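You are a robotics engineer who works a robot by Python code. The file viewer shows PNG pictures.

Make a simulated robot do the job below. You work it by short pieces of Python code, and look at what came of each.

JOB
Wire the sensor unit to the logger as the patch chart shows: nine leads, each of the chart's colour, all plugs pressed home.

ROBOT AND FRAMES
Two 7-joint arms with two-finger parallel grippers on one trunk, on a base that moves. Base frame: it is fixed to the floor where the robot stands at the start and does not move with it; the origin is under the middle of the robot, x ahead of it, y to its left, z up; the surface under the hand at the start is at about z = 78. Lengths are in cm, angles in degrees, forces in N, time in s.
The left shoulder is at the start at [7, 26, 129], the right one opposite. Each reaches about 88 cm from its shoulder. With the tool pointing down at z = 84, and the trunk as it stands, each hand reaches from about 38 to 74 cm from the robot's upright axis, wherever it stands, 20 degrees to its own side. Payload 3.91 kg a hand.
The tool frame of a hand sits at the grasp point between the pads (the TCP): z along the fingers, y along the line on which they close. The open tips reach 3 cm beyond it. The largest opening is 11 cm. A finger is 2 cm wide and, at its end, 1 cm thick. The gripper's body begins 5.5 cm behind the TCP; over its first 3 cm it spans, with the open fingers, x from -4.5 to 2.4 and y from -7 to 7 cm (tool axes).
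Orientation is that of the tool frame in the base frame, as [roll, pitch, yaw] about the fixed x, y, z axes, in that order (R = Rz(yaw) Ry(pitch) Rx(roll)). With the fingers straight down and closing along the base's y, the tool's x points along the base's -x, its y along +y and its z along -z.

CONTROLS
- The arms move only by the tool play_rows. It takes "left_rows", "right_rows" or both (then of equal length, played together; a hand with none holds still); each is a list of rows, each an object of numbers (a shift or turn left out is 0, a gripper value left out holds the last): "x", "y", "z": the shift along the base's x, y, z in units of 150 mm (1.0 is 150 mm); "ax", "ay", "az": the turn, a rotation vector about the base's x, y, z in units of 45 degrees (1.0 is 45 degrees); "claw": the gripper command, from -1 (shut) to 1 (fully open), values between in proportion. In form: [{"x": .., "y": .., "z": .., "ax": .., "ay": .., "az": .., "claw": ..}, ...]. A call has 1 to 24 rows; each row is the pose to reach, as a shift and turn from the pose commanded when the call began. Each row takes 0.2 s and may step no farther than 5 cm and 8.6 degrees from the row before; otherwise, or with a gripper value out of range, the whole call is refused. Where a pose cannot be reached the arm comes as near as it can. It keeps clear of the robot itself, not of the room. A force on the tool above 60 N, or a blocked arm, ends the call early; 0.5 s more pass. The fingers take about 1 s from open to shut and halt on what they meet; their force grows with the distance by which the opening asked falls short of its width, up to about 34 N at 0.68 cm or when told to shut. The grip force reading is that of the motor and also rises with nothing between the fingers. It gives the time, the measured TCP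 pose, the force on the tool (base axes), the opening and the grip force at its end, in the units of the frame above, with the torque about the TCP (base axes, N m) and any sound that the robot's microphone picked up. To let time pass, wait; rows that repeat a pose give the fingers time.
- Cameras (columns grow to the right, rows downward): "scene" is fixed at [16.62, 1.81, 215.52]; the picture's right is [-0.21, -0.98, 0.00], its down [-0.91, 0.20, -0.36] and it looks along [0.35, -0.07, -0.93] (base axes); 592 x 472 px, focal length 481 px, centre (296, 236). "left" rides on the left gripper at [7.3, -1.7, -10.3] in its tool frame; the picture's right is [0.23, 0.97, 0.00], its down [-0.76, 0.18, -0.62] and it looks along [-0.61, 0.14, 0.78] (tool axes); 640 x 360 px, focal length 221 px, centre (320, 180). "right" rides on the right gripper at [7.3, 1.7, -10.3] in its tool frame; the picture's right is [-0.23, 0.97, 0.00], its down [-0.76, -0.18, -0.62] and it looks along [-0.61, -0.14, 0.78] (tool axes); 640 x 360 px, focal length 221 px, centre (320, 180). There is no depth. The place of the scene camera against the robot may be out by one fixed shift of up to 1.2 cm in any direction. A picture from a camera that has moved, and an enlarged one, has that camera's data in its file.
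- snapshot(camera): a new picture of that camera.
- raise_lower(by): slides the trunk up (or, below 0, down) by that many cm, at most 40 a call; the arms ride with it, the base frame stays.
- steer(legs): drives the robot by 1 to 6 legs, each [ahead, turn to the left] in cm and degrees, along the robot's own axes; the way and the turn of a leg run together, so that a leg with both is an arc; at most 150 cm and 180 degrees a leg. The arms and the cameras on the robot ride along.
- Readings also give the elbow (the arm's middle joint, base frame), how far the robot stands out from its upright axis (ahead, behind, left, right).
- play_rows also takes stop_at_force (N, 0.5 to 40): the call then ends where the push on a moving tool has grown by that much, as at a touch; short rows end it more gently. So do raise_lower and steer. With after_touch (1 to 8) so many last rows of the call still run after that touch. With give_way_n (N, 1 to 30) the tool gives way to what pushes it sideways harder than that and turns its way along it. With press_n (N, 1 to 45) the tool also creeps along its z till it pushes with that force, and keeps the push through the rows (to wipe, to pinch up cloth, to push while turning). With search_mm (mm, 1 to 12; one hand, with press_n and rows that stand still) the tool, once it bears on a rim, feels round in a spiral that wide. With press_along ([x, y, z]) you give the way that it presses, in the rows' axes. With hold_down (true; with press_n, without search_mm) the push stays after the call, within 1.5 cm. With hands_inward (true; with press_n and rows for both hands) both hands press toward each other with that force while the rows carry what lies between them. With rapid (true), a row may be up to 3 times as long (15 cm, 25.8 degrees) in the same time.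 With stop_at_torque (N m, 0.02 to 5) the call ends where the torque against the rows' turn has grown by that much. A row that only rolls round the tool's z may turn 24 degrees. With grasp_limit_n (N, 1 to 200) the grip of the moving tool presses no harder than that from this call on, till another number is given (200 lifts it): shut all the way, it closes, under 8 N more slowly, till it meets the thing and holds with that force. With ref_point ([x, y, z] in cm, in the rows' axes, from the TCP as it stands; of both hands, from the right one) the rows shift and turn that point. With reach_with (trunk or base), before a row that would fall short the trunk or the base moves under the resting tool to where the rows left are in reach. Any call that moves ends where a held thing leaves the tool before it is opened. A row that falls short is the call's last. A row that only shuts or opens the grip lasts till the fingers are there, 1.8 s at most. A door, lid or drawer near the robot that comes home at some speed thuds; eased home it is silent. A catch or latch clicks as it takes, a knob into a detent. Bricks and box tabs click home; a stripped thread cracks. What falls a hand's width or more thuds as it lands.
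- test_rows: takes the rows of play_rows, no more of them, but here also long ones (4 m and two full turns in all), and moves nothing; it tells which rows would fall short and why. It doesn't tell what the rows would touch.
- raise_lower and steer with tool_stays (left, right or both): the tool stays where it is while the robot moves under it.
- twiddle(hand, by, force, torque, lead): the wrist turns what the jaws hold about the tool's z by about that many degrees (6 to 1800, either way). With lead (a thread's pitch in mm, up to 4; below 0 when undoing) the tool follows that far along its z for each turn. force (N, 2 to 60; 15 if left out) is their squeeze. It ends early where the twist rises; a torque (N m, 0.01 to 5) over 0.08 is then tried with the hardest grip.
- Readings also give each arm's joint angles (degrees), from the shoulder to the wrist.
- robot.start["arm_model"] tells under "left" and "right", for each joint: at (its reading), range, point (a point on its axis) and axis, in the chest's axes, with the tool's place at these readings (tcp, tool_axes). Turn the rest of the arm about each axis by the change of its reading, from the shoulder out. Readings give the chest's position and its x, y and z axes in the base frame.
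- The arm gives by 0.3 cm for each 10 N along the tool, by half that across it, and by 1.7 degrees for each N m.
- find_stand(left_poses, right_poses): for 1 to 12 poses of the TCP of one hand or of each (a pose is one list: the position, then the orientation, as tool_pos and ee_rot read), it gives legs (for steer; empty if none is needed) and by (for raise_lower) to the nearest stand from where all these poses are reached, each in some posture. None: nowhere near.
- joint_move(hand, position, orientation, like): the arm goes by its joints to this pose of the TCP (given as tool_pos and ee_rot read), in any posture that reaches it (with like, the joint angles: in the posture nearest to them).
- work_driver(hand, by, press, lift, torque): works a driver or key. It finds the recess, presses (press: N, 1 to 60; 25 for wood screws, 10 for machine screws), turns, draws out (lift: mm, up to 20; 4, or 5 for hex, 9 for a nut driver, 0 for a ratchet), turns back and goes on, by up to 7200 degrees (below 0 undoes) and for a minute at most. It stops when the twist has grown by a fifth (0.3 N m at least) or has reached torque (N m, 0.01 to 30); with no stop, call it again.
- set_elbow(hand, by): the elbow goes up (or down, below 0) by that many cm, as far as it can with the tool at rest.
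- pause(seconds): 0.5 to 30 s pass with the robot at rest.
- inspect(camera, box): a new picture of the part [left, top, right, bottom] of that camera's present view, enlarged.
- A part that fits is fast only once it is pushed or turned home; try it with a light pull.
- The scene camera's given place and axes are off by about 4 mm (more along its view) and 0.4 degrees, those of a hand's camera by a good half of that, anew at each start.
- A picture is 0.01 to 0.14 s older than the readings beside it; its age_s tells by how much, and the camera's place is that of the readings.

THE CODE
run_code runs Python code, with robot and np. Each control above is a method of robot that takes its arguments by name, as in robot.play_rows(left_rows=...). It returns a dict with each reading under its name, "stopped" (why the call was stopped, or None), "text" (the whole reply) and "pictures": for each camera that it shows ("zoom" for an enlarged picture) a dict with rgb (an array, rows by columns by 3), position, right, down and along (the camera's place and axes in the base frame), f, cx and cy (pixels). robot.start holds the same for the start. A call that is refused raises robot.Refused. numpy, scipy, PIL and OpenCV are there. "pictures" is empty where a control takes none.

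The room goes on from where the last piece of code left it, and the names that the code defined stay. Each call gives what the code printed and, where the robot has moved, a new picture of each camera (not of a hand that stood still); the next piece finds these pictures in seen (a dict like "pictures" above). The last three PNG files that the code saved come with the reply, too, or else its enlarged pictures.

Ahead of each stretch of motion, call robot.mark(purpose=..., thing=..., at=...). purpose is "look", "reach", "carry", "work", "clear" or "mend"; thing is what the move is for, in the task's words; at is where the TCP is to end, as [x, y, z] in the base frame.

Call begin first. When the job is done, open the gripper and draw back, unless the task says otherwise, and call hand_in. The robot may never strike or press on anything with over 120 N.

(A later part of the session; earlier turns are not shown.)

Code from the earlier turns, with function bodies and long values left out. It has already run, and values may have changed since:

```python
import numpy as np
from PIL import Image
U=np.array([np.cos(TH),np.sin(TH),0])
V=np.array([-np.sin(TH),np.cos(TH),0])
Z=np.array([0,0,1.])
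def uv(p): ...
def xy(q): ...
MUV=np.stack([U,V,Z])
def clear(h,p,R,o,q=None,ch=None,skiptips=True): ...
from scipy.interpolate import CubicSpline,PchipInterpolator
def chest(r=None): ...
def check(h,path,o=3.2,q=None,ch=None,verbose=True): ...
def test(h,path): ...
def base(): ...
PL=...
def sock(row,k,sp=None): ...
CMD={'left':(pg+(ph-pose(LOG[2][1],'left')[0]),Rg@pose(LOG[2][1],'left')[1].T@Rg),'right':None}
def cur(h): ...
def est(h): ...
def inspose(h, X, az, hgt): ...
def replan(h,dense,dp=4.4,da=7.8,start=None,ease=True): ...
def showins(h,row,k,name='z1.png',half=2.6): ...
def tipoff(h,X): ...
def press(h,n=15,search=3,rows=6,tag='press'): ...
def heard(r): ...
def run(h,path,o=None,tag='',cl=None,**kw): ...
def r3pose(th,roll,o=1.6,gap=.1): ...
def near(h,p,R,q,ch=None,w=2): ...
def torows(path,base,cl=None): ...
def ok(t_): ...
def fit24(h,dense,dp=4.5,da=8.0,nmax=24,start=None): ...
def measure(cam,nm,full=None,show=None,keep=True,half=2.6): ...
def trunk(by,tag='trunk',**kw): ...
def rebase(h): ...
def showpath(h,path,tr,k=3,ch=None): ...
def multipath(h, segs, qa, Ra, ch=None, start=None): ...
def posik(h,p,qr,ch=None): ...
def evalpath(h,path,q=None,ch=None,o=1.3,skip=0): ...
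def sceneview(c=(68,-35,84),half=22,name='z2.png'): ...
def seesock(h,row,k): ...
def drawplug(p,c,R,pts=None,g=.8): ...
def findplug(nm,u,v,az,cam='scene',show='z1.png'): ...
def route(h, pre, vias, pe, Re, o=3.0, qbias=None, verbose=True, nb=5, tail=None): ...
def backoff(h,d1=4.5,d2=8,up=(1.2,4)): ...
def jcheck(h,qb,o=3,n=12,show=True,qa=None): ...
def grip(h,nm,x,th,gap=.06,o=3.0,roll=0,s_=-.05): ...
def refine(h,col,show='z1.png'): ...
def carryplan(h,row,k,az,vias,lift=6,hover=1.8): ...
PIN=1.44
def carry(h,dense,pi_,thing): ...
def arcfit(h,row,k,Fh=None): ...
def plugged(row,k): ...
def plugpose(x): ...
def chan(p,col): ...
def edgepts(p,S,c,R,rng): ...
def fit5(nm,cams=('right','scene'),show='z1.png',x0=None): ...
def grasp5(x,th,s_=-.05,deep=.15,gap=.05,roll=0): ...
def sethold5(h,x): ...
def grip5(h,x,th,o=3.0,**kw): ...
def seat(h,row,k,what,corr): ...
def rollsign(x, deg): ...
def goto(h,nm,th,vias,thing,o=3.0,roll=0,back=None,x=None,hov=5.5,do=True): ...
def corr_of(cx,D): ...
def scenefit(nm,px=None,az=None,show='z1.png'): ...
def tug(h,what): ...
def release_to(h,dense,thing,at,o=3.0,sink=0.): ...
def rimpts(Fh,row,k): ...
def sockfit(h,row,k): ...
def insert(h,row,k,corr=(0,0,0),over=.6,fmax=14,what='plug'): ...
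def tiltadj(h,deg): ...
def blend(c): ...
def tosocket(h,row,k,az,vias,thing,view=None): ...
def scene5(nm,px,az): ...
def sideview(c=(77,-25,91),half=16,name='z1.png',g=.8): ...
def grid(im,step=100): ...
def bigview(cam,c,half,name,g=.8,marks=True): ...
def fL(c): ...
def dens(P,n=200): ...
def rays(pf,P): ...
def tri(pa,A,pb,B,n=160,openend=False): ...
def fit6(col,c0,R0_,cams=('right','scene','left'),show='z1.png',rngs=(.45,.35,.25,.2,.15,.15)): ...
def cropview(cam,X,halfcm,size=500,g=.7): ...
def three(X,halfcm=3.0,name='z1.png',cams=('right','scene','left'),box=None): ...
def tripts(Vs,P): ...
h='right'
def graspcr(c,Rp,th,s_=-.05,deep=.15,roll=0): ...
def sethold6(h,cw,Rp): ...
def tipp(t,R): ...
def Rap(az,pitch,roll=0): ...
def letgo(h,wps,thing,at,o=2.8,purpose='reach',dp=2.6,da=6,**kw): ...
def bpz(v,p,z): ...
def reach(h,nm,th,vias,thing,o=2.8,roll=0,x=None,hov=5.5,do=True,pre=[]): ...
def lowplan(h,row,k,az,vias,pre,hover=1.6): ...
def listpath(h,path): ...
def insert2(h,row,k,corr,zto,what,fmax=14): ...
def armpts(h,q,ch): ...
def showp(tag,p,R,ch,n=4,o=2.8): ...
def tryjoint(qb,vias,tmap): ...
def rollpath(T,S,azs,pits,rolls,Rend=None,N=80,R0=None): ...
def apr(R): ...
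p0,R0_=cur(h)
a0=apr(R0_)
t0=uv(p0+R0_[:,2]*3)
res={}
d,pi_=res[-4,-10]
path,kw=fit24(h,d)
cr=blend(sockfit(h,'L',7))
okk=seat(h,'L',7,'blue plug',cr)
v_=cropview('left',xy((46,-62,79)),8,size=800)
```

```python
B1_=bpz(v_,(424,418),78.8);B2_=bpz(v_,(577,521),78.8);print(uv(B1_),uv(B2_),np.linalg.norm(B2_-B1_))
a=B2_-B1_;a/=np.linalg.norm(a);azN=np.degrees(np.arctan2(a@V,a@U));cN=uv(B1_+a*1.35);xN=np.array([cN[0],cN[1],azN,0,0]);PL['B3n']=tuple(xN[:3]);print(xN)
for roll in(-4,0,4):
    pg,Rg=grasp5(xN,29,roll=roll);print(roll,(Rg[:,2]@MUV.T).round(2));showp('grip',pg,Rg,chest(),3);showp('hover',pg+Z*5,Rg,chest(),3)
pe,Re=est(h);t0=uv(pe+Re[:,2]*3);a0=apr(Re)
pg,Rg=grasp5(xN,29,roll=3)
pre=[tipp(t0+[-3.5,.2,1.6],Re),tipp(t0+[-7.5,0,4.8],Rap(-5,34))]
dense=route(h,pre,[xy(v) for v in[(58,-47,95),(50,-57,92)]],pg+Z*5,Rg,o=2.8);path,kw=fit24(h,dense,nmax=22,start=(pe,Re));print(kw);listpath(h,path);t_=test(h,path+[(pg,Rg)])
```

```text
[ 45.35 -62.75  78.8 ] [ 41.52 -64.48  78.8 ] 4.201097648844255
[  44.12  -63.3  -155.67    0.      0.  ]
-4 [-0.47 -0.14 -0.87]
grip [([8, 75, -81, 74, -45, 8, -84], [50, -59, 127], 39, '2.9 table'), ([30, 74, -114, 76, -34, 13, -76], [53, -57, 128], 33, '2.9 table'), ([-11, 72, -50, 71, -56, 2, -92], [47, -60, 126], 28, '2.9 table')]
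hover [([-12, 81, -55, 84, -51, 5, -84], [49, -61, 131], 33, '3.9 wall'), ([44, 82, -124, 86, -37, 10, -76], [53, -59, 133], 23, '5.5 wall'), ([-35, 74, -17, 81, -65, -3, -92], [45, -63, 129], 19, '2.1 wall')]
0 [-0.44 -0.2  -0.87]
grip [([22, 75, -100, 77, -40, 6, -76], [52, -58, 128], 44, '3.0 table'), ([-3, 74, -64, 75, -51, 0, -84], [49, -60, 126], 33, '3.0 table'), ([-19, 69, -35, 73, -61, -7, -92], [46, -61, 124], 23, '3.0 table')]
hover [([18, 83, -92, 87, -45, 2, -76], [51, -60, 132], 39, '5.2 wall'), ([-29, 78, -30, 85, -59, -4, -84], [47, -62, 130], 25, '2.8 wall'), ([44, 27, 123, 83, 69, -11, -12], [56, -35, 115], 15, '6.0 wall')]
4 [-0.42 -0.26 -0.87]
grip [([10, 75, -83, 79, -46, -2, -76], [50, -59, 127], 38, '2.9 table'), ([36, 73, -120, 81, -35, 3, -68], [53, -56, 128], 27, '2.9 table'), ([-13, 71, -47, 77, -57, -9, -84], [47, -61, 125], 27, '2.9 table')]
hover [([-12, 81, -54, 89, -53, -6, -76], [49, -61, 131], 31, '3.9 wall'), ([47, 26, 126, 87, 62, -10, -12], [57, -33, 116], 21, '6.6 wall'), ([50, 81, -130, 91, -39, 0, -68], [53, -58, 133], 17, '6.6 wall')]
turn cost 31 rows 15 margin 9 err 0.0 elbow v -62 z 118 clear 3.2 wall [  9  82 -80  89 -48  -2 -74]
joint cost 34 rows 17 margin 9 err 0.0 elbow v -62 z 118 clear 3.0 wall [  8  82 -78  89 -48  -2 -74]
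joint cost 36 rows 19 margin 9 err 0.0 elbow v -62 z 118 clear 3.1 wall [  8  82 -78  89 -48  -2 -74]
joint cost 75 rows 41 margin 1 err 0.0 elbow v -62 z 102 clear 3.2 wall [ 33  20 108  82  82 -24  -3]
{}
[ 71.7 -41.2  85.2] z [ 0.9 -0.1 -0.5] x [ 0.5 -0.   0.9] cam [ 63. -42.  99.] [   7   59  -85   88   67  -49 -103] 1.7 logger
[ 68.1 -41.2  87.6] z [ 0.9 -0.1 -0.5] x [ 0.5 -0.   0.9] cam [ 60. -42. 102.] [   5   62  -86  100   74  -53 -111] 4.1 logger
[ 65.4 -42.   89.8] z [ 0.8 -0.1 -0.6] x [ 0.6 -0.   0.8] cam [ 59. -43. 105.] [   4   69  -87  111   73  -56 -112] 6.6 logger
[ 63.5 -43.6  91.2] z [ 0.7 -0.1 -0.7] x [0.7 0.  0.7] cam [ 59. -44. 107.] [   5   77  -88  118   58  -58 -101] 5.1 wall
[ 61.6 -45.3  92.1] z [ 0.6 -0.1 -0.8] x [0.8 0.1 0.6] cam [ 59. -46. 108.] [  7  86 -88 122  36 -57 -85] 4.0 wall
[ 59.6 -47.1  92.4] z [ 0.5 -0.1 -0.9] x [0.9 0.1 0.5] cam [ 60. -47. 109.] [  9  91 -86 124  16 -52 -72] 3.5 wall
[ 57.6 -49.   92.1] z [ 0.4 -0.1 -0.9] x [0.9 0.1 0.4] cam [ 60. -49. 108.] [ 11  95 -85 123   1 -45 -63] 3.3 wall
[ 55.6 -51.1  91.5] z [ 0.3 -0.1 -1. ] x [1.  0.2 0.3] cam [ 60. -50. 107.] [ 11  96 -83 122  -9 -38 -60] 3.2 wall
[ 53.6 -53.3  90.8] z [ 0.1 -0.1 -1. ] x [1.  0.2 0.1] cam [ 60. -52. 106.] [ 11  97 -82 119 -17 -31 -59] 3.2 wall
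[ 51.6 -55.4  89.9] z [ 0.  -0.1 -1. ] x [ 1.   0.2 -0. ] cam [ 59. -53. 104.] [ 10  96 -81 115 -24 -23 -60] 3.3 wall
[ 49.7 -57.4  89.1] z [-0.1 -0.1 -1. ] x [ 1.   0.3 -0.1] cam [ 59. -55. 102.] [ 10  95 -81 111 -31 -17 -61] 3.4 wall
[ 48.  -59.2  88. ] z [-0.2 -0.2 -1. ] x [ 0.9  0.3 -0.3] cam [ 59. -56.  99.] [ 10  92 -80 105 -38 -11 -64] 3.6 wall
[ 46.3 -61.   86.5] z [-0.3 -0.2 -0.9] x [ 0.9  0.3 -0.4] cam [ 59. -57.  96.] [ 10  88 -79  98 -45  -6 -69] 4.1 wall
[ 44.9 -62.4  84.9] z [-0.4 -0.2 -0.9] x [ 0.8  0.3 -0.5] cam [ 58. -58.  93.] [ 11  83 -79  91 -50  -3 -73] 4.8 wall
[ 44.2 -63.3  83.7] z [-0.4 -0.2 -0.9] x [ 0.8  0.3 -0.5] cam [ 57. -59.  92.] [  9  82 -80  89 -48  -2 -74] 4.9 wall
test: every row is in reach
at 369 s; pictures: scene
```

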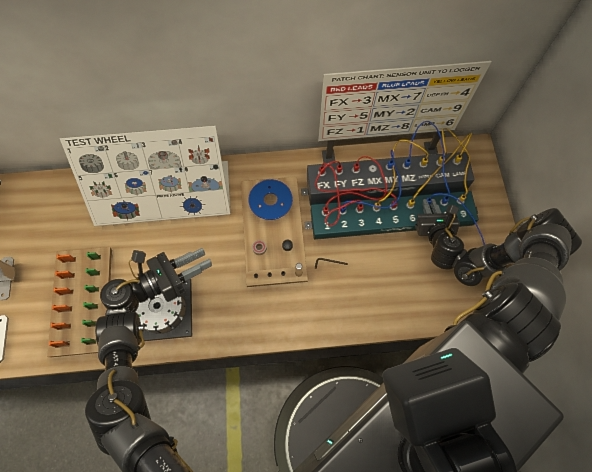

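```python
r=release_to(h,dense,'last blue lead, free plug',pg,o=2.8);plugged('L',7)
xN=fit5('B3n',cams=('right',),x0=xN)
VL=bigview('left',(77,-32,89),13,'z2.png',marks=False);VS=bigview('scene',(77,-32,88),20,'z3.png',marks=False)
```

```text
test: every row is in reach
next right t 373.4 uv [ 45.39 -62.61  86.17] F [-0.1, -0.6, -0.2] open 2.83 grip 0.1 q [  6  82 -77  88 -49  -2 -75] elb [ 50. -61. 132.] chestz 139.8
B3n u v az pitch roll [  44.41  -62.74 -155.86   -1.88    3.  ] z 0.72 scene off [-0.  0.] res [np.float64(0.012)] [44]
at 373 s; pictures: scene, right, z1.png, z2.png, z3.png
```

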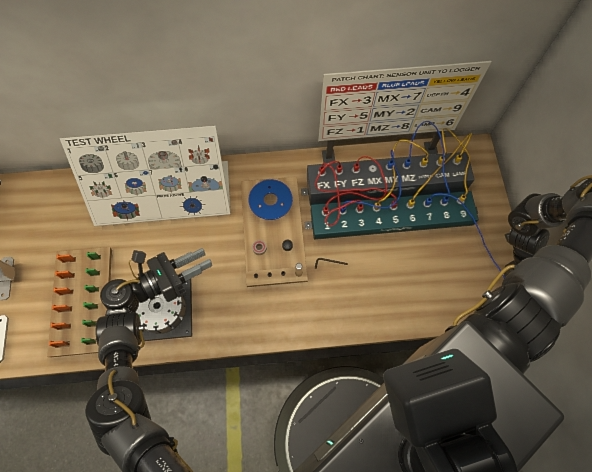

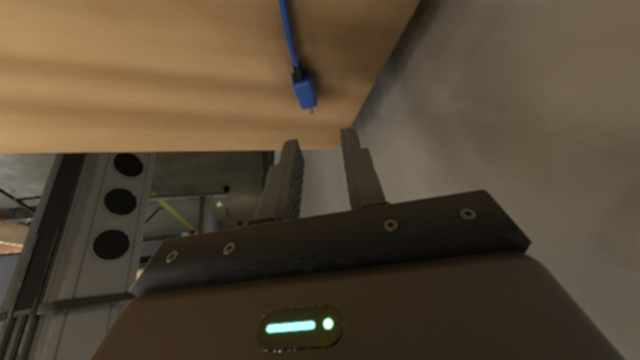

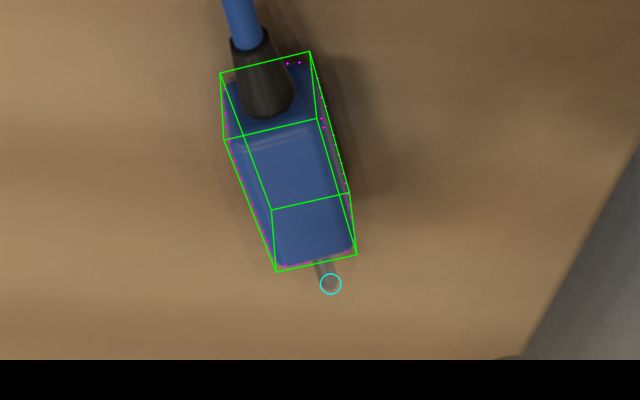

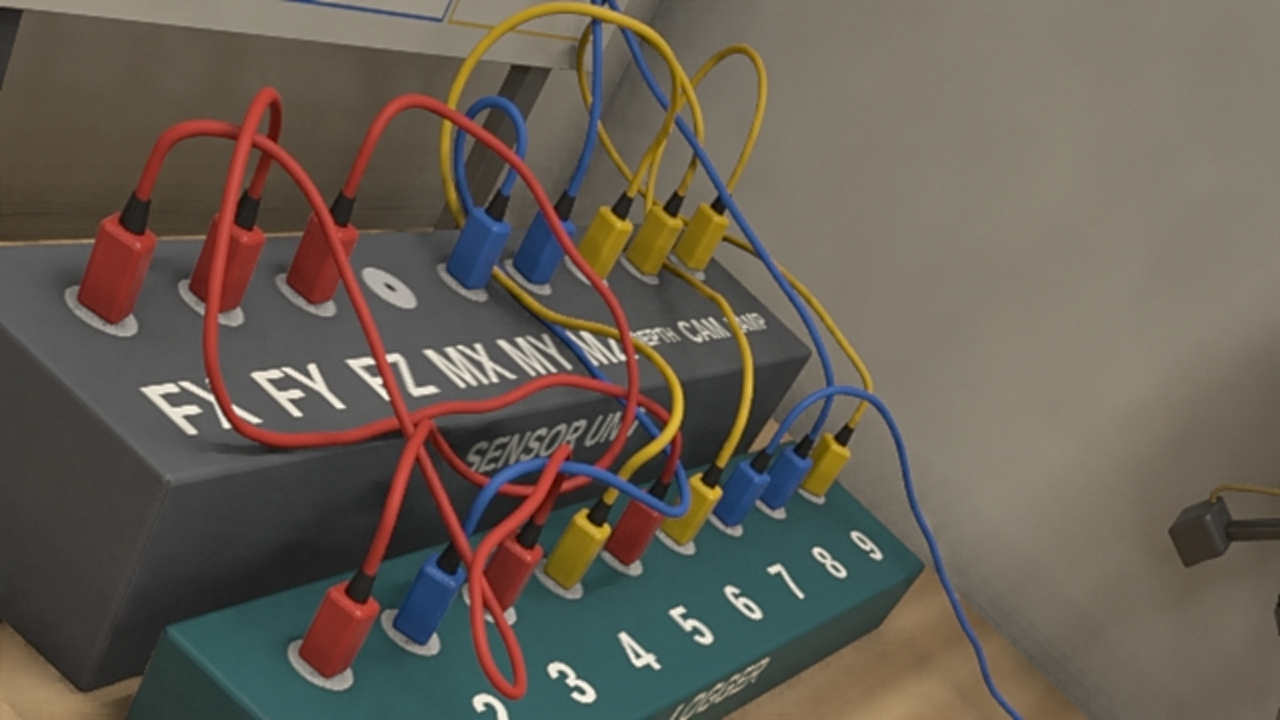

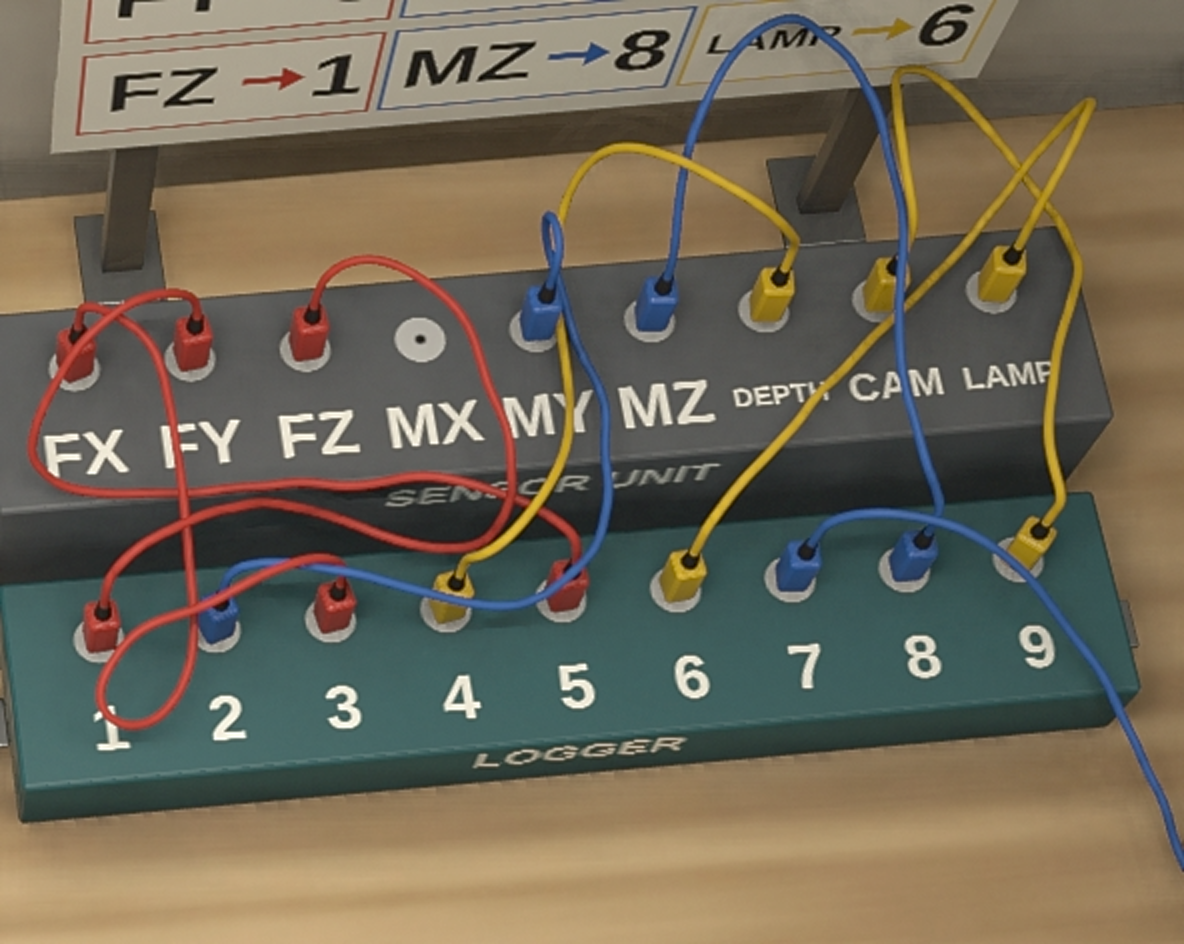

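```python
cR1=tri(VL,[(347,195),(370,142),(410,102),(460,118),(520,165),(560,230),(610,295),(632,360),(628,425),(595,470),(540,492),(485,485),(440,447),(428,428),(400,480),(367,572)],VS,[(314,305),(328,276),(368,260),(420,278),(458,315),(485,385),(510,450),(508,510),(480,545),(430,545),(350,522),(268,503),(195,520),(140,548),(110,580),(102,608)])
xN[3]=xN[4]=0
r=grip5(h,xN,29,o=2.8,roll=1);refine(h,'B',show='z3.png')
```

```text
len 44.7 err 0.04 max 0.21
[[85.1, -20.5, 90.5], [85.2, -20.6, 92.3], [85.5, -22.2, 93.5], [84.7, -24.0, 93.7], [83.4, -25.4, 93.5], [81.8, -26.3, 92.9], [80.0, -26.8, 92.2], [78.1, -27.3, 91.7], [76.6, -27.8, 90.6], [75.3, -27.7, 89.1], [74.8, -27.2, 87.5], [75.0, -26.0, 86.1], [75.8, -24.6, 85.1], [76.6, -22.9, 85.0], [77.1, -21.3, 85.4], [77.4, -19.6, 86.3], [77.4, -18.0, 87.3], [76.9, -16.3, 88.2], [76.3, -14.6, 88.6], [75.6, -12.9, 89.0], [74.7, -11.5, 89.0], [73.9, -10.3, 88.4], [73.3, -10.1, 86.5], [73.6, -10.0, 86.4]]
rows 4 clear 3.0 table @3 ikerr 0.02 margins [ 73  67  70  58  35 113  92] qend [  7  74 -77  77 -48   1 -80] elbow end [ 50. -59. 127.] min v -60.0 min z 127.0
test: every row is in reach
grip right t 375.3 uv [ 45.83 -61.92  81.16] F [-0.4, -0.6, 0.4] open 1.29 grip 34.1 q [  7  74 -77  77 -48   0 -80] elb [ 50. -59. 127.] chestz 139.79
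held c [-0.23  0.    2.93] tilt 29.0
edges [(1, -0.35, np.float64(-0.04)), (1, -0.25, np.float64(-0.05)), (1, 0.25, np.float64(-0.05)), (-1, -0.42, np.float64(0.04)), (-1, 0.42, np.float64(0.04))]
shift along -0.02 up -0.04 (size -0.00) c [-0.19  0.    2.96]
at 375 s; pictures: scene, right, z3.png
```

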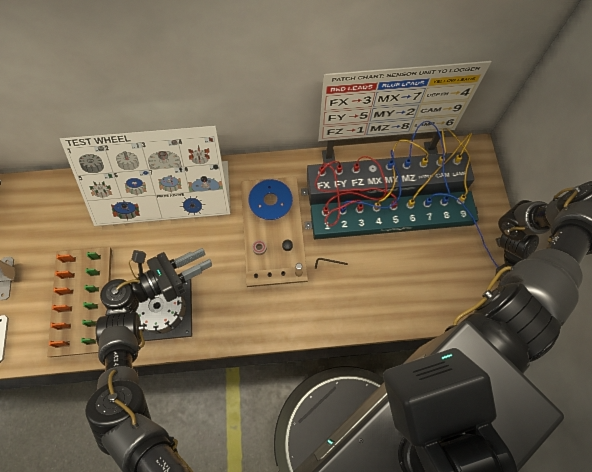

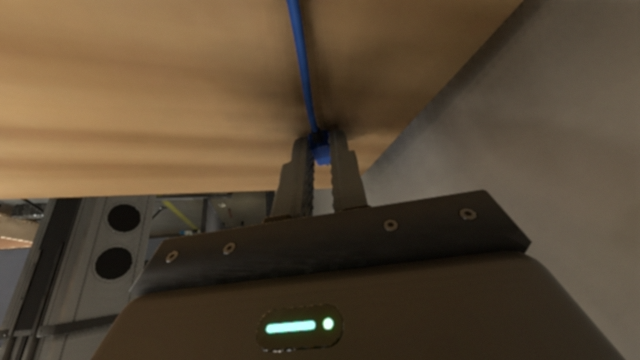

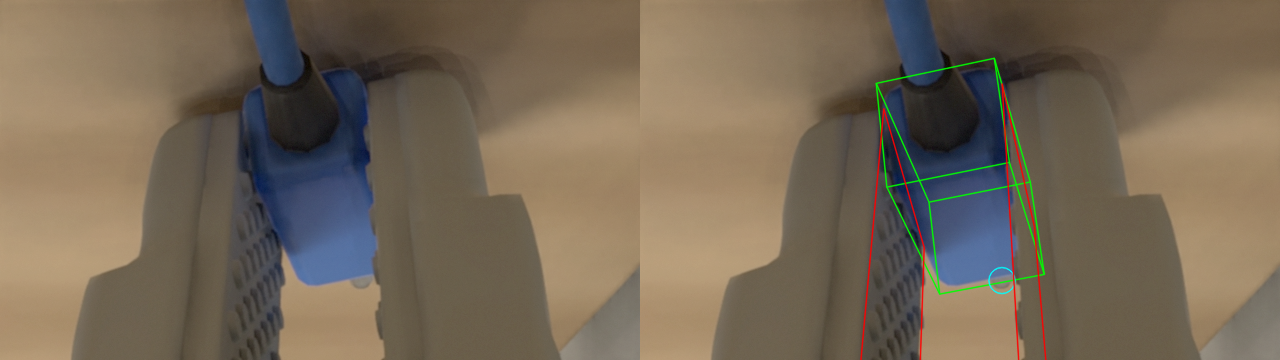

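```python
p0,R0_=cur(h);res={}
for az in(14,20):
    pi_,Ri=inspose(h,sock('S',4),az,PIN+1.7);tE=uv(pi_+Ri[:,2]*3);print('seat',clear(h,*inspose(h,sock('S',4),az,0),1.3),tE)
    T=np.array([(77.5,-30.3,96.3),(81.7,-29.1,93.3),(84.2,-26.9,92.2),tE]);fp=PchipInterpolator([0,.45,.8,1],T)
    tail=[tipp(fp(t),Ri) for t in np.linspace(0,1,13)[1:]];pp=tipp(T[0],Ri)[0]
    dense=route(h,[(p0+Z*2.5+V*.5,R0_)],[xy(v) for v in[(50,-53,90),(57,-41,97),(66,-33,99.5)]],pp,Ri,o=1.3)
    pa=replan(h,dense,4.4,7.8,ease=False);pb=replan(h,tail,2.2,7.8,start=pa[-1]);full=pa+pb;print(len(full));listpath(h,full);t_=test(h,full);res[az]=(full,pi_)
```

```text
seat (np.float64(0.5437439238193065), 'sensor') [ 85.32 -25.72  91.21]
turn cost 22 rows 14 margin 14 err 0.0 elbow v -62 z 125 clear 3.6 wall [  12   71  -69  107   41  -45 -108]
joint cost 22 rows 16 margin 19 err 0.0 elbow v -62 z 125 clear 3.4 wall [  14   71  -71  107   42  -45 -108]
joint cost 24 rows 19 margin 20 err 0.0 elbow v -62 z 125 clear 3.6 wall [  12   71  -69  107   41  -45 -108]
joint cost 21 rows 15 margin 19 err 0.0 elbow v -62 z 125 clear 3.4 wall [  14   71  -72  107   42  -45 -108]
joint cost 29 rows 25 margin 20 err 0.0 elbow v -61 z 125 clear 4.0 wall [  13   71  -70  107   42  -45 -108]
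21
[ 45.  -61.1  81.9] z [-0.4 -0.2 -0.9] x [ 0.8  0.4 -0.5] cam [ 58. -57.  91.] [  7  80 -76  87 -47  -1 -78] 5.2 wall
[ 46.4 -58.4  83.7] z [-0.3 -0.1 -0.9] x [ 0.8  0.5 -0.4] cam [ 58. -54.  94.] [  6  84 -75  95 -42  -3 -80] 4.5 wall
[ 47.9 -55.7  85.4] z [-0.3 -0.1 -1. ] x [ 0.8  0.5 -0.2] cam [ 59. -52.  97.] [  6  88 -74 102 -35  -5 -81] 4.0 wall
[ 49.6 -52.9  87.1] z [-0.2  0.  -1. ] x [ 0.8  0.6 -0.1] cam [ 59. -50. 100.] [  5  92 -75 108 -27  -8 -82] 3.7 wall
[ 51.3 -49.9  88.8] z [-0.   0.1 -1. ] x [0.8 0.6 0. ] cam [ 59. -48. 103.] [  5  94 -75 113 -19 -11 -84] 3.5 wall
[ 53.1 -46.9  90.6] z [ 0.1  0.2 -1. ] x [0.8 0.6 0.1] cam [ 60. -46. 105.] [  5  96 -76 117 -10 -15 -85] 3.4 wall
[ 55.  -44.   92.3] z [ 0.2  0.2 -1. ] x [0.8 0.6 0.3] cam [ 60. -44. 108.] [  5  97 -77 121  -1 -19 -87] 3.4 wall
[ 57.1 -41.1  93.8] z [ 0.3  0.3 -0.9] x [0.8 0.5 0.4] cam [ 60. -43. 110.] [  6  97 -78 124   7 -23 -89] 3.4 wall
[ 59.6 -38.3  95.1] z [ 0.4  0.3 -0.9] x [0.7 0.4 0.5] cam [ 61. -41. 111.] [  7  95 -79 125  14 -27 -90] 3.4 wall
[ 62.4 -35.4  96.2] z [ 0.5  0.4 -0.8] x [0.7 0.3 0.6] cam [ 62. -39. 112.] [  8  92 -78 125  21 -31 -92] 3.6 wall
[ 65.6 -32.9  97.2] z [ 0.6  0.4 -0.7] x [0.7 0.3 0.7] cam [ 64. -38. 113.] [ 10  88 -77 124  26 -35 -95] 4.1 wall
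[ 69.3 -31.6  97.5] z [ 0.7  0.3 -0.6] x [0.6 0.2 0.8] cam [ 65. -37. 112.] [ 11  84 -75 121  32 -39 -97] 4.9 wall
[ 73.4 -30.7  97.2] z [ 0.8  0.3 -0.6] x [0.6 0.1 0.8] cam [ 68. -35. 112.] [  13   78  -74  115   37  -43 -102] 6.3 wall
[ 77.5 -30.3  96.3] z [ 0.8  0.2 -0.5] x [0.5 0.1 0.9] cam [ 70. -34. 110.] [  14   71  -72  107   42  -45 -108] 8.3 pS5
[ 78.3 -30.2  95.7] z [ 0.8  0.2 -0.5] x [0.5 0.1 0.9] cam [ 71. -34. 109.] [  15   70  -72  104   40  -44 -106] 7.3 pS5
[ 79.8 -29.9  94.5] z [ 0.8  0.2 -0.5] x [0.5 0.1 0.9] cam [ 72. -34. 108.] [  16   68  -71  100   37  -43 -104] 5.5 pS5
[ 81.2 -29.3  93.6] z [ 0.8  0.2 -0.5] x [0.5 0.1 0.9] cam [ 74. -33. 107.] [  18   67  -71   96   33  -41 -102] 3.7 pS5
[ 82.7 -28.4  92.9] z [ 0.8  0.2 -0.5] x [0.5 0.1 0.9] cam [ 75. -32. 107.] [  20   65  -70   93   30  -40 -101] 2.1 pS5
[ 84.  -27.1  92.3] z [ 0.8  0.2 -0.5] x [0.5 0.1 0.9] cam [ 76. -31. 106.] [  22   62  -69   90   28  -39 -100] 1.5 pS5
[ 85.  -26.1  91.6] z [ 0.8  0.2 -0.5] x [0.5 0.1 0.9] cam [ 77. -30. 105.] [  23   60  -69   86   26  -38 -100] 2.2 pS5
[ 85.3 -25.7  91.2] z [ 0.8  0.2 -0.5] x [0.5 0.1 0.9] cam [ 78. -29. 105.] [  23   59  -69   85   26  -38 -100] 2.4 pS5
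test: every row is in reach
seat (np.float64(0.5437439238193065), 'sensor') [ 85.31 -25.71  91.21]
turn cost 21 rows 14 margin 15 err 0.0 elbow v -62 z 127 clear 3.6 wall [  12   73  -70  106   38  -38 -106]
joint cost 22 rows 16 margin 21 err 0.0 elbow v -62 z 127 clear 3.4 wall [  13   73  -72  106   38  -38 -106]
joint cost 24 rows 19 margin 22 err 0.0 elbow v -62 z 127 clear 3.6 wall [  11   73  -69  106   38  -38 -106]
joint cost 25 rows 21 margin 22 err 0.0 elbow v -61 z 127 clear 3.8 wall [  11   73  -69  106   38  -38 -106]
joint cost 28 rows 24 margin 21 err 0.0 elbow v -61 z 127 clear 3.9 wall [  14   73  -72  106   38  -38 -106]
joint cost 92 rows 54 margin 1 err 0.0 elbow v -63 z 102 clear 2.1 wall [ 75   4 146 106 -24 -89  64]
20
[ 45.2 -60.9  82.1] z [-0.4 -0.2 -0.9] x [ 0.8  0.4 -0.4] cam [ 58. -57.  91.] [  6  80 -75  88 -46  -3 -75] 5.0 wall
[ 46.9 -57.9  84.1] z [-0.3 -0.1 -0.9] x [ 0.9  0.4 -0.3] cam [ 58. -55.  95.] [  5  86 -74  99 -39  -8 -70] 4.2 wall
[ 48.8 -54.8  86.1] z [-0.2 -0.1 -1. ] x [ 0.9  0.4 -0.2] cam [ 59. -52.  98.] [  5  89 -74 107 -33 -14 -68] 3.9 wall
[ 50.7 -51.6  88. ] z [-0. -0. -1.] x [ 0.9  0.4 -0. ] cam [ 59. -50. 102.] [  5  92 -73 114 -26 -20 -67] 3.7 wall
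[ 52.6 -48.4  90. ] z [ 0.1  0.  -1. ] x [0.9 0.4 0.1] cam [ 59. -47. 105.] [  5  94 -73 120 -20 -27 -67] 3.6 wall
[ 54.7 -45.1  91.9] z [ 0.2  0.1 -1. ] x [0.9 0.4 0.2] cam [ 60. -45. 107.] [  6  95 -73 125 -13 -33 -69] 3.6 wall
[ 57.  -42.   93.6] z [ 0.3  0.1 -0.9] x [0.9 0.4 0.3] cam [ 60. -42. 110.] [  6  95 -74 128  -5 -39 -73] 3.6 wall
[ 59.6 -39.   94.9] z [ 0.4  0.2 -0.9] x [0.8 0.3 0.5] cam [ 61. -40. 111.] [  7  93 -74 129   5 -44 -79] 3.7 wall
[ 62.6 -35.8  96.2] z [ 0.5  0.2 -0.8] x [0.8 0.3 0.6] cam [ 62. -38. 112.] [  8  89 -73 129  15 -48 -88] 4.0 wall
[ 65.9 -33.2  97.2] z [ 0.6  0.2 -0.7] x [0.7 0.3 0.7] cam [ 63. -36. 113.] [  8  85 -73 127  26 -50 -98] 4.5 wall
[ 69.5 -31.9  97.6] z [ 0.7  0.3 -0.6] x [0.6 0.2 0.8] cam [ 65. -35. 113.] [   8   81  -72  122   37  -47 -106] 5.2 wall
[ 73.4 -31.   97.3] z [ 0.8  0.3 -0.5] x [0.5 0.2 0.9] cam [ 67. -35. 111.] [   9   76  -71  114   44  -41 -111] 6.2 wall
[ 77.5 -30.3  96.3] z [ 0.8  0.3 -0.5] x [0.5 0.2 0.9] cam [ 70. -35. 110.] [  12   73  -70  106   38  -38 -106] 7.4 wall
[ 78.3 -30.2  95.7] z [ 0.8  0.3 -0.5] x [0.5 0.2 0.9] cam [ 71. -35. 109.] [  13   72  -70  103   36  -37 -105] 7.1 pS5
[ 79.8 -29.9  94.5] z [ 0.8  0.3 -0.5] x [0.5 0.2 0.9] cam [ 73. -34. 108.] [  14   70  -69   99   33  -35 -103] 5.3 pS5
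[ 81.2 -29.3  93.6] z [ 0.8  0.3 -0.5] x [0.5 0.2 0.9] cam [ 74. -34. 107.] [  16   68  -69   95   31  -33 -102] 3.5 pS5
[ 82.7 -28.4  92.9] z [ 0.8  0.3 -0.5] x [0.5 0.2 0.9] cam [ 75. -33. 107.] [  18   66  -68   92   28  -32 -101] 1.9 pS5
[ 84.  -27.1  92.3] z [ 0.8  0.3 -0.5] x [0.5 0.2 0.9] cam [ 77. -32. 106.] [  20   64  -68   88   25  -32 -101] 1.4 pS5
[ 85.  -26.1  91.6] z [ 0.8  0.3 -0.5] x [0.5 0.2 0.9] cam [ 78. -31. 105.] [  21   62  -67   85   24  -31 -101] 2.0 pS5
[ 85.3 -25.7  91.2] z [ 0.8  0.3 -0.5] x [0.5 0.2 0.9] cam [ 78. -30. 105.] [  22   61  -67   84   23  -30 -101] 2.2 pS5
test: every row is in reach
at 375 s; pictures: scene
```

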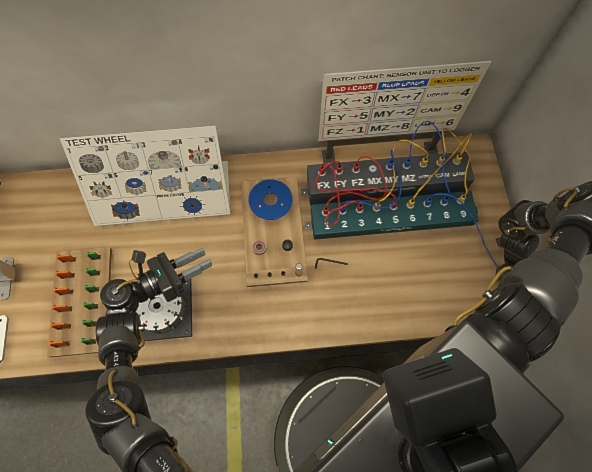

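```python
full,pi_=res[20]
robot.mark(purpose='carry',thing='blue plug to sensor socket MX',at=pi_.tolist());r=run(h,full,tag='carry')
refine(h,'B',show='z3.png');cr=blend(sockfit(h,'S',4));print(cr);showins(h,'S',4,'z3.png')
VL=bigview('left',(79,-27,92),12,'z1.png',marks=False);VS=bigview('scene',(78,-31,88),18,'z2.png',marks=False)
```

```text
carry right t 379.7 uv [ 83.02 -26.63  92.54] F [-0.1, 0.5, -1.2] open 1.29 grip 34.1 q [  24   61  -70   84   23  -31 -100] elb [ 53. -52. 121.] chestz 139.85
edges [(1, -0.35, np.float64(-0.01)), (1, -0.25, np.float64(-0.02)), (1, 0.25, np.float64(-0.02)), (-1, -0.42, np.float64(0.0)), (-1, 0.42, np.float64(0.01))]
shift along -0.00 up -0.01 (size -0.00) c [-0.18  0.    2.97]
  socket S4 seen - model [ 0.06  0.17 -0.23  1.1 ] from [(2, 39), (3, 22), (4, 29), (5, 30), (6, 15)]
[ 0.    0.09 -0.07]
tip - socket [ 0.12 -0.1   1.66] axis [-0.   -0.01 -1.  ]
at 380 s; pictures: scene, right, z3.png, z1.png, z2.png
```

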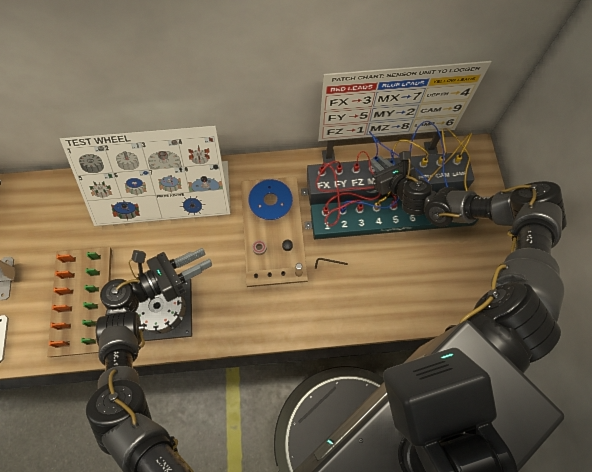

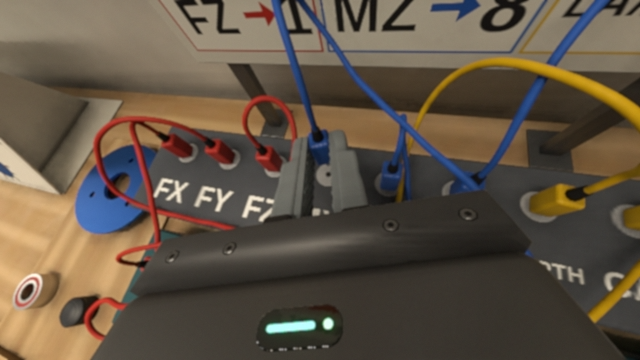

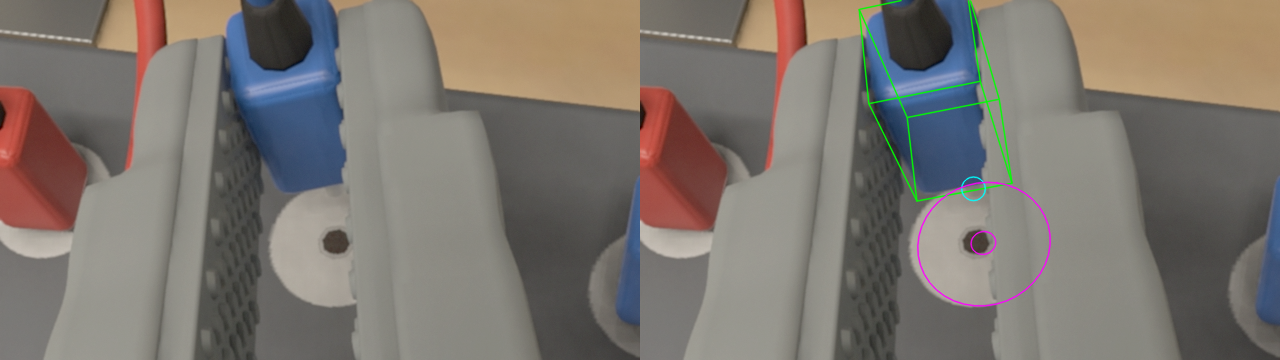

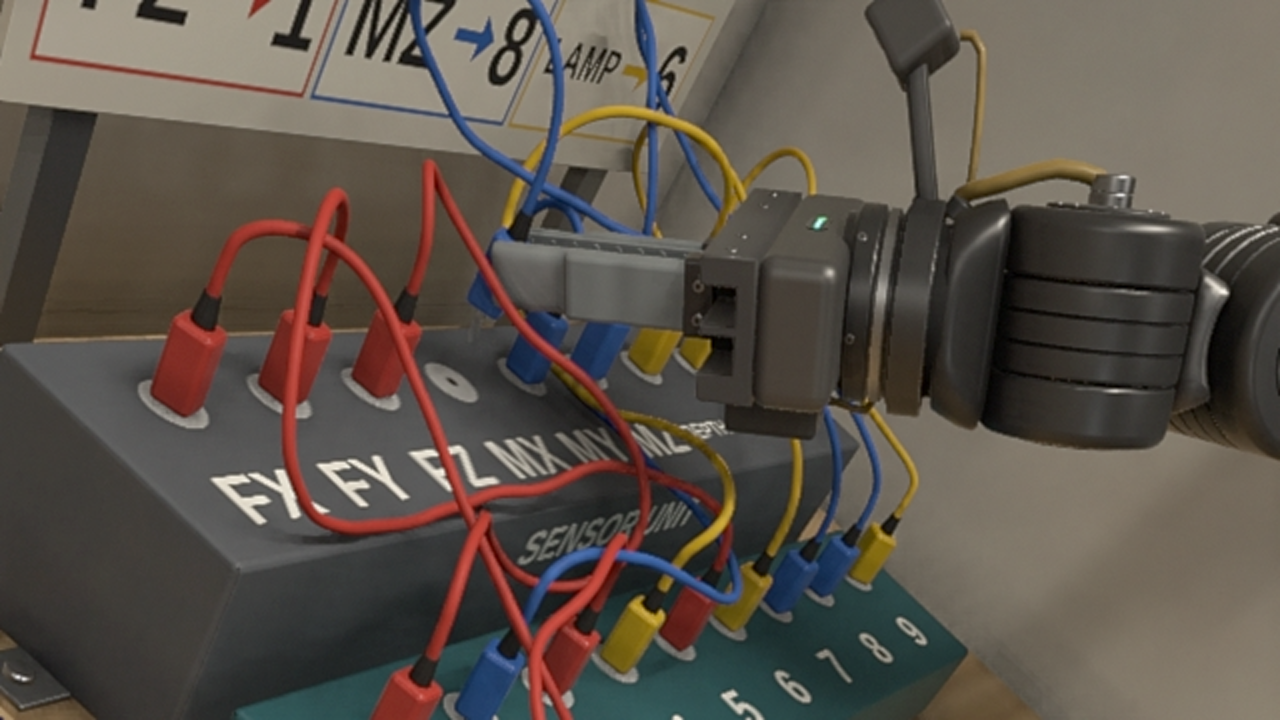

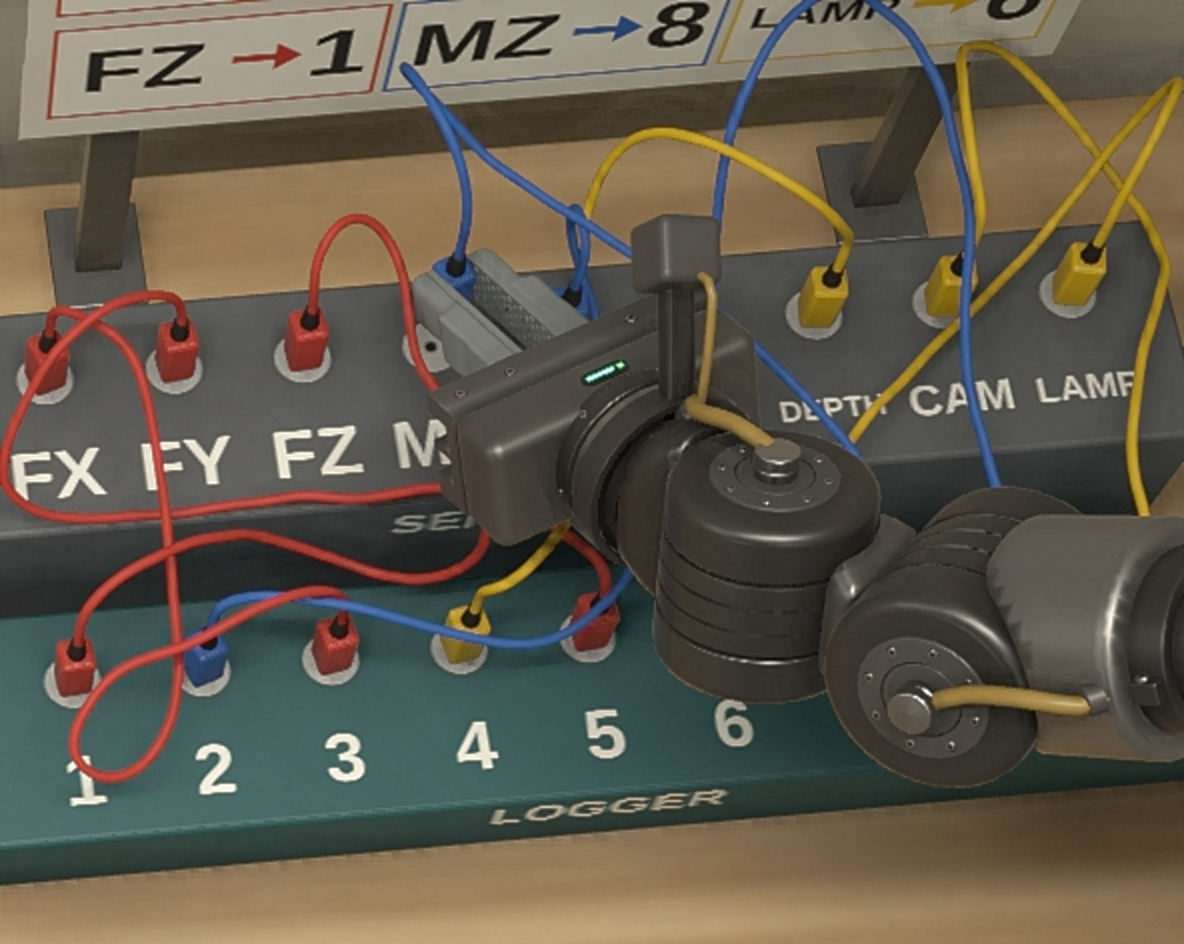

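```python
okk=seat(h,'S',4,'blue plug',cr+[0,.02,.03]);print(okk)
Vs=three(xy((84,-25.5,89)),halfcm=4.5,name='z3.png')
VL=bigview('left',(79,-27,92),12,'z1.png',marks=False);VS=bigview('scene',(78,-31,88),18,'z2.png',marks=False)
```

```text
insert right t 382.8 uv [ 82.8  -26.51  89.65] F [0.8, -1.5, 2.5] open 1.29 grip 34.1 q [  22   57  -70   77   26  -28 -101] elb [ 53. -50. 119.] chestz 139.91
  STOPPED: stopped in row 12 (right hand): the force on the tool changed by as much as was asked; the commanded pose now lies on the row's line, as far along as the tool got
   ['heard: snap']
  off target by [ 0.07 -0.11  0.73] 0.9
   []
tip [ 0.01 -0.08 -1.28] torque [-0.04, 0.0, -0.03]
tug right t 383.6 uv [ 82.85 -26.5   89.68] F [-0.2, -3.0, -2.0] open 1.29 grip 33.9 q [  23   57  -70   78   25  -28 -101] elb [ 53. -50. 119.] chestz 139.88
  rose by 0.13 asked 0.33
True
at 384 s; pictures: scene, right, z3.png, z1.png, z2.png
```

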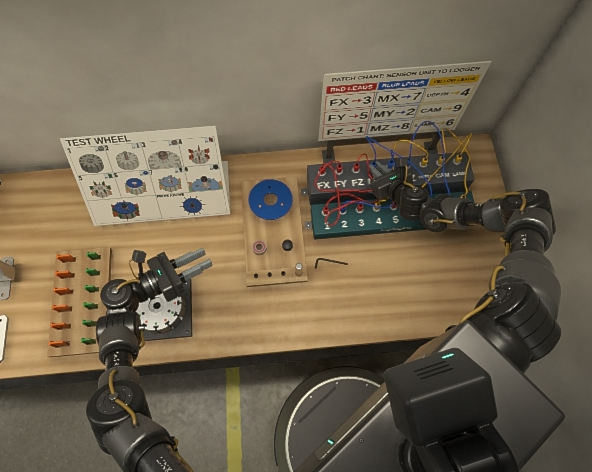

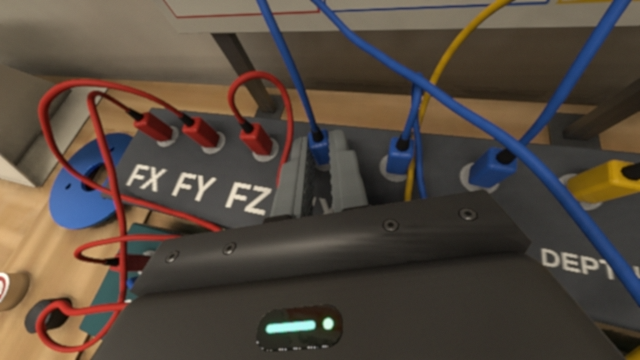

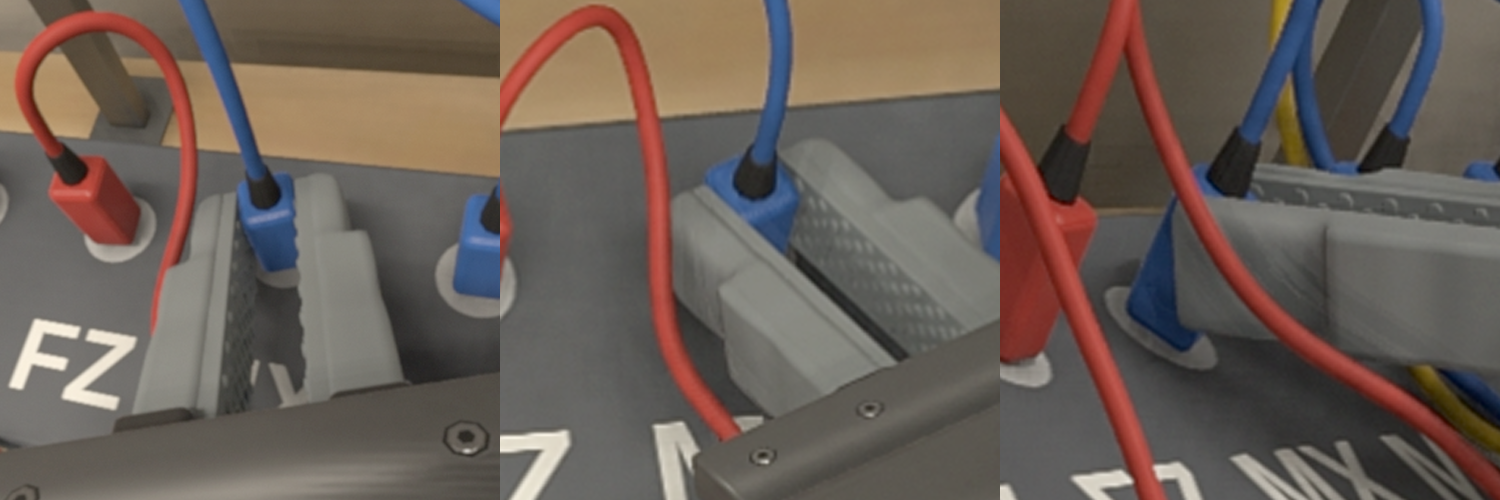

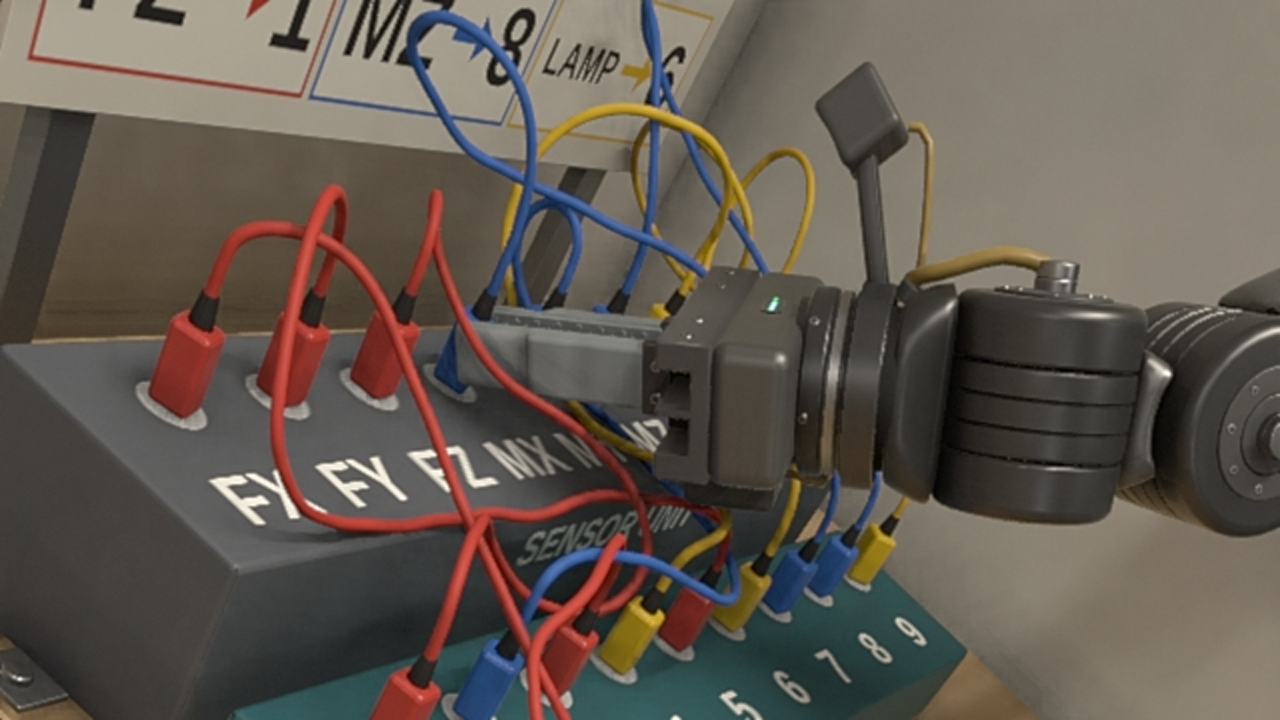

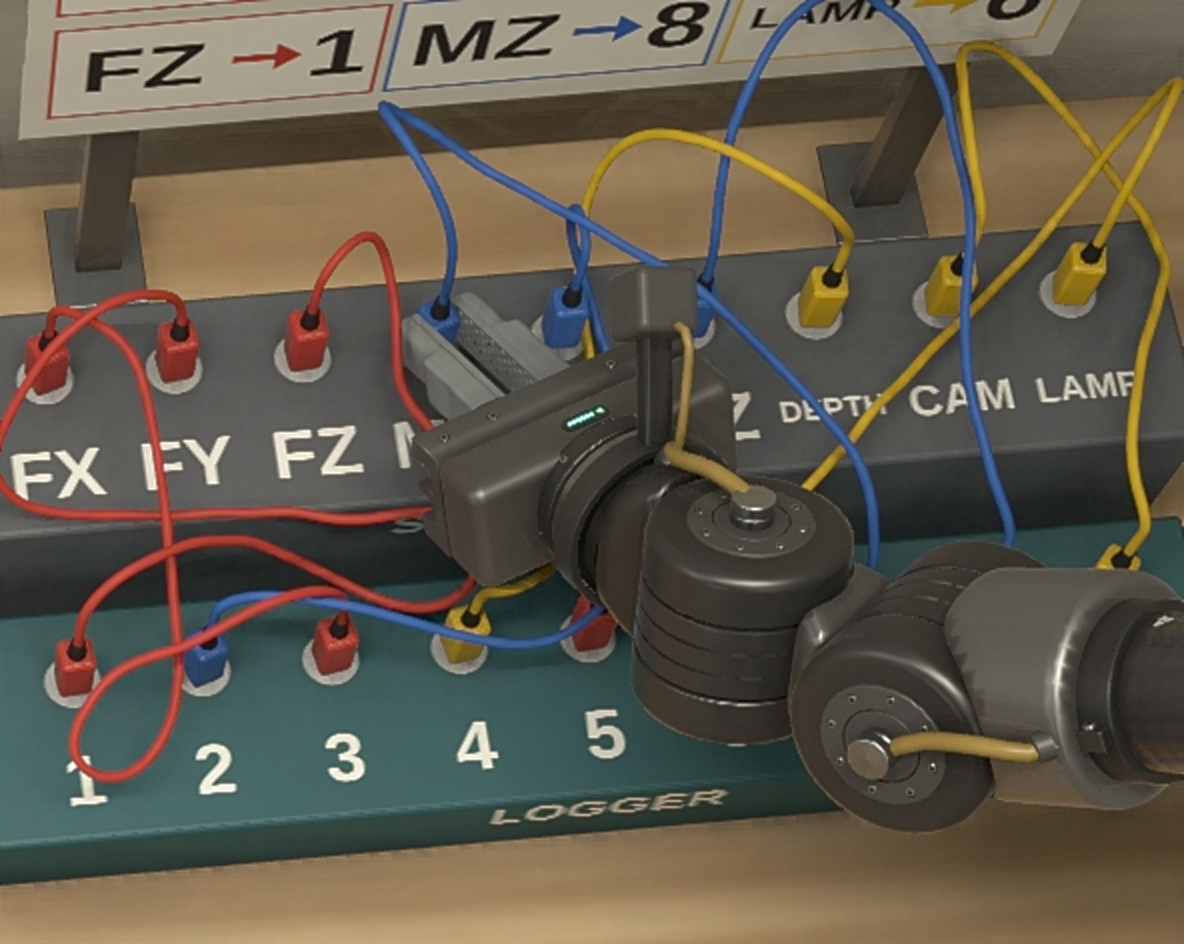

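```python
pe,Re=est(h);zb=-Re[:,2]
pend=tipp((62,-30,104),Rap(15,42))[0]
r=letgo(h,[(pe+zb*3+Z*.6,Re),(pe+zb*6+Z*2.5,Re),(pe+zb*7.5+Z*6,Re)],'blue plug in sensor socket MX',pend,o=2.6,dp=2.2,purpose='clear');plugged('S',4)
VL=bigview('left',(78,-29,93),13,'z1.png',marks=False);VS=bigview('scene',(78,-31,88),20,'z2.png',marks=False)
```

```text
rows 6 clear 1.6 pS5 @0 ikerr 0.01 margins [84 75 76 38 52 73 67] qend [  18   72  -70  106   32  -42 -105] elbow end [ 52. -57. 127.] min v -57.0 min z 121.0
test: every row is in reach
letgo right t 385.8 uv [ 76.68 -28.54  99.26] F [0.6, 0.1, -0.1] open 2.58 grip 0.0 q [  18   72  -69  106   30  -41 -104] elb [ 52. -57. 127.] chestz 139.89
at 386 s; pictures: scene, right, z1.png, z2.png
```

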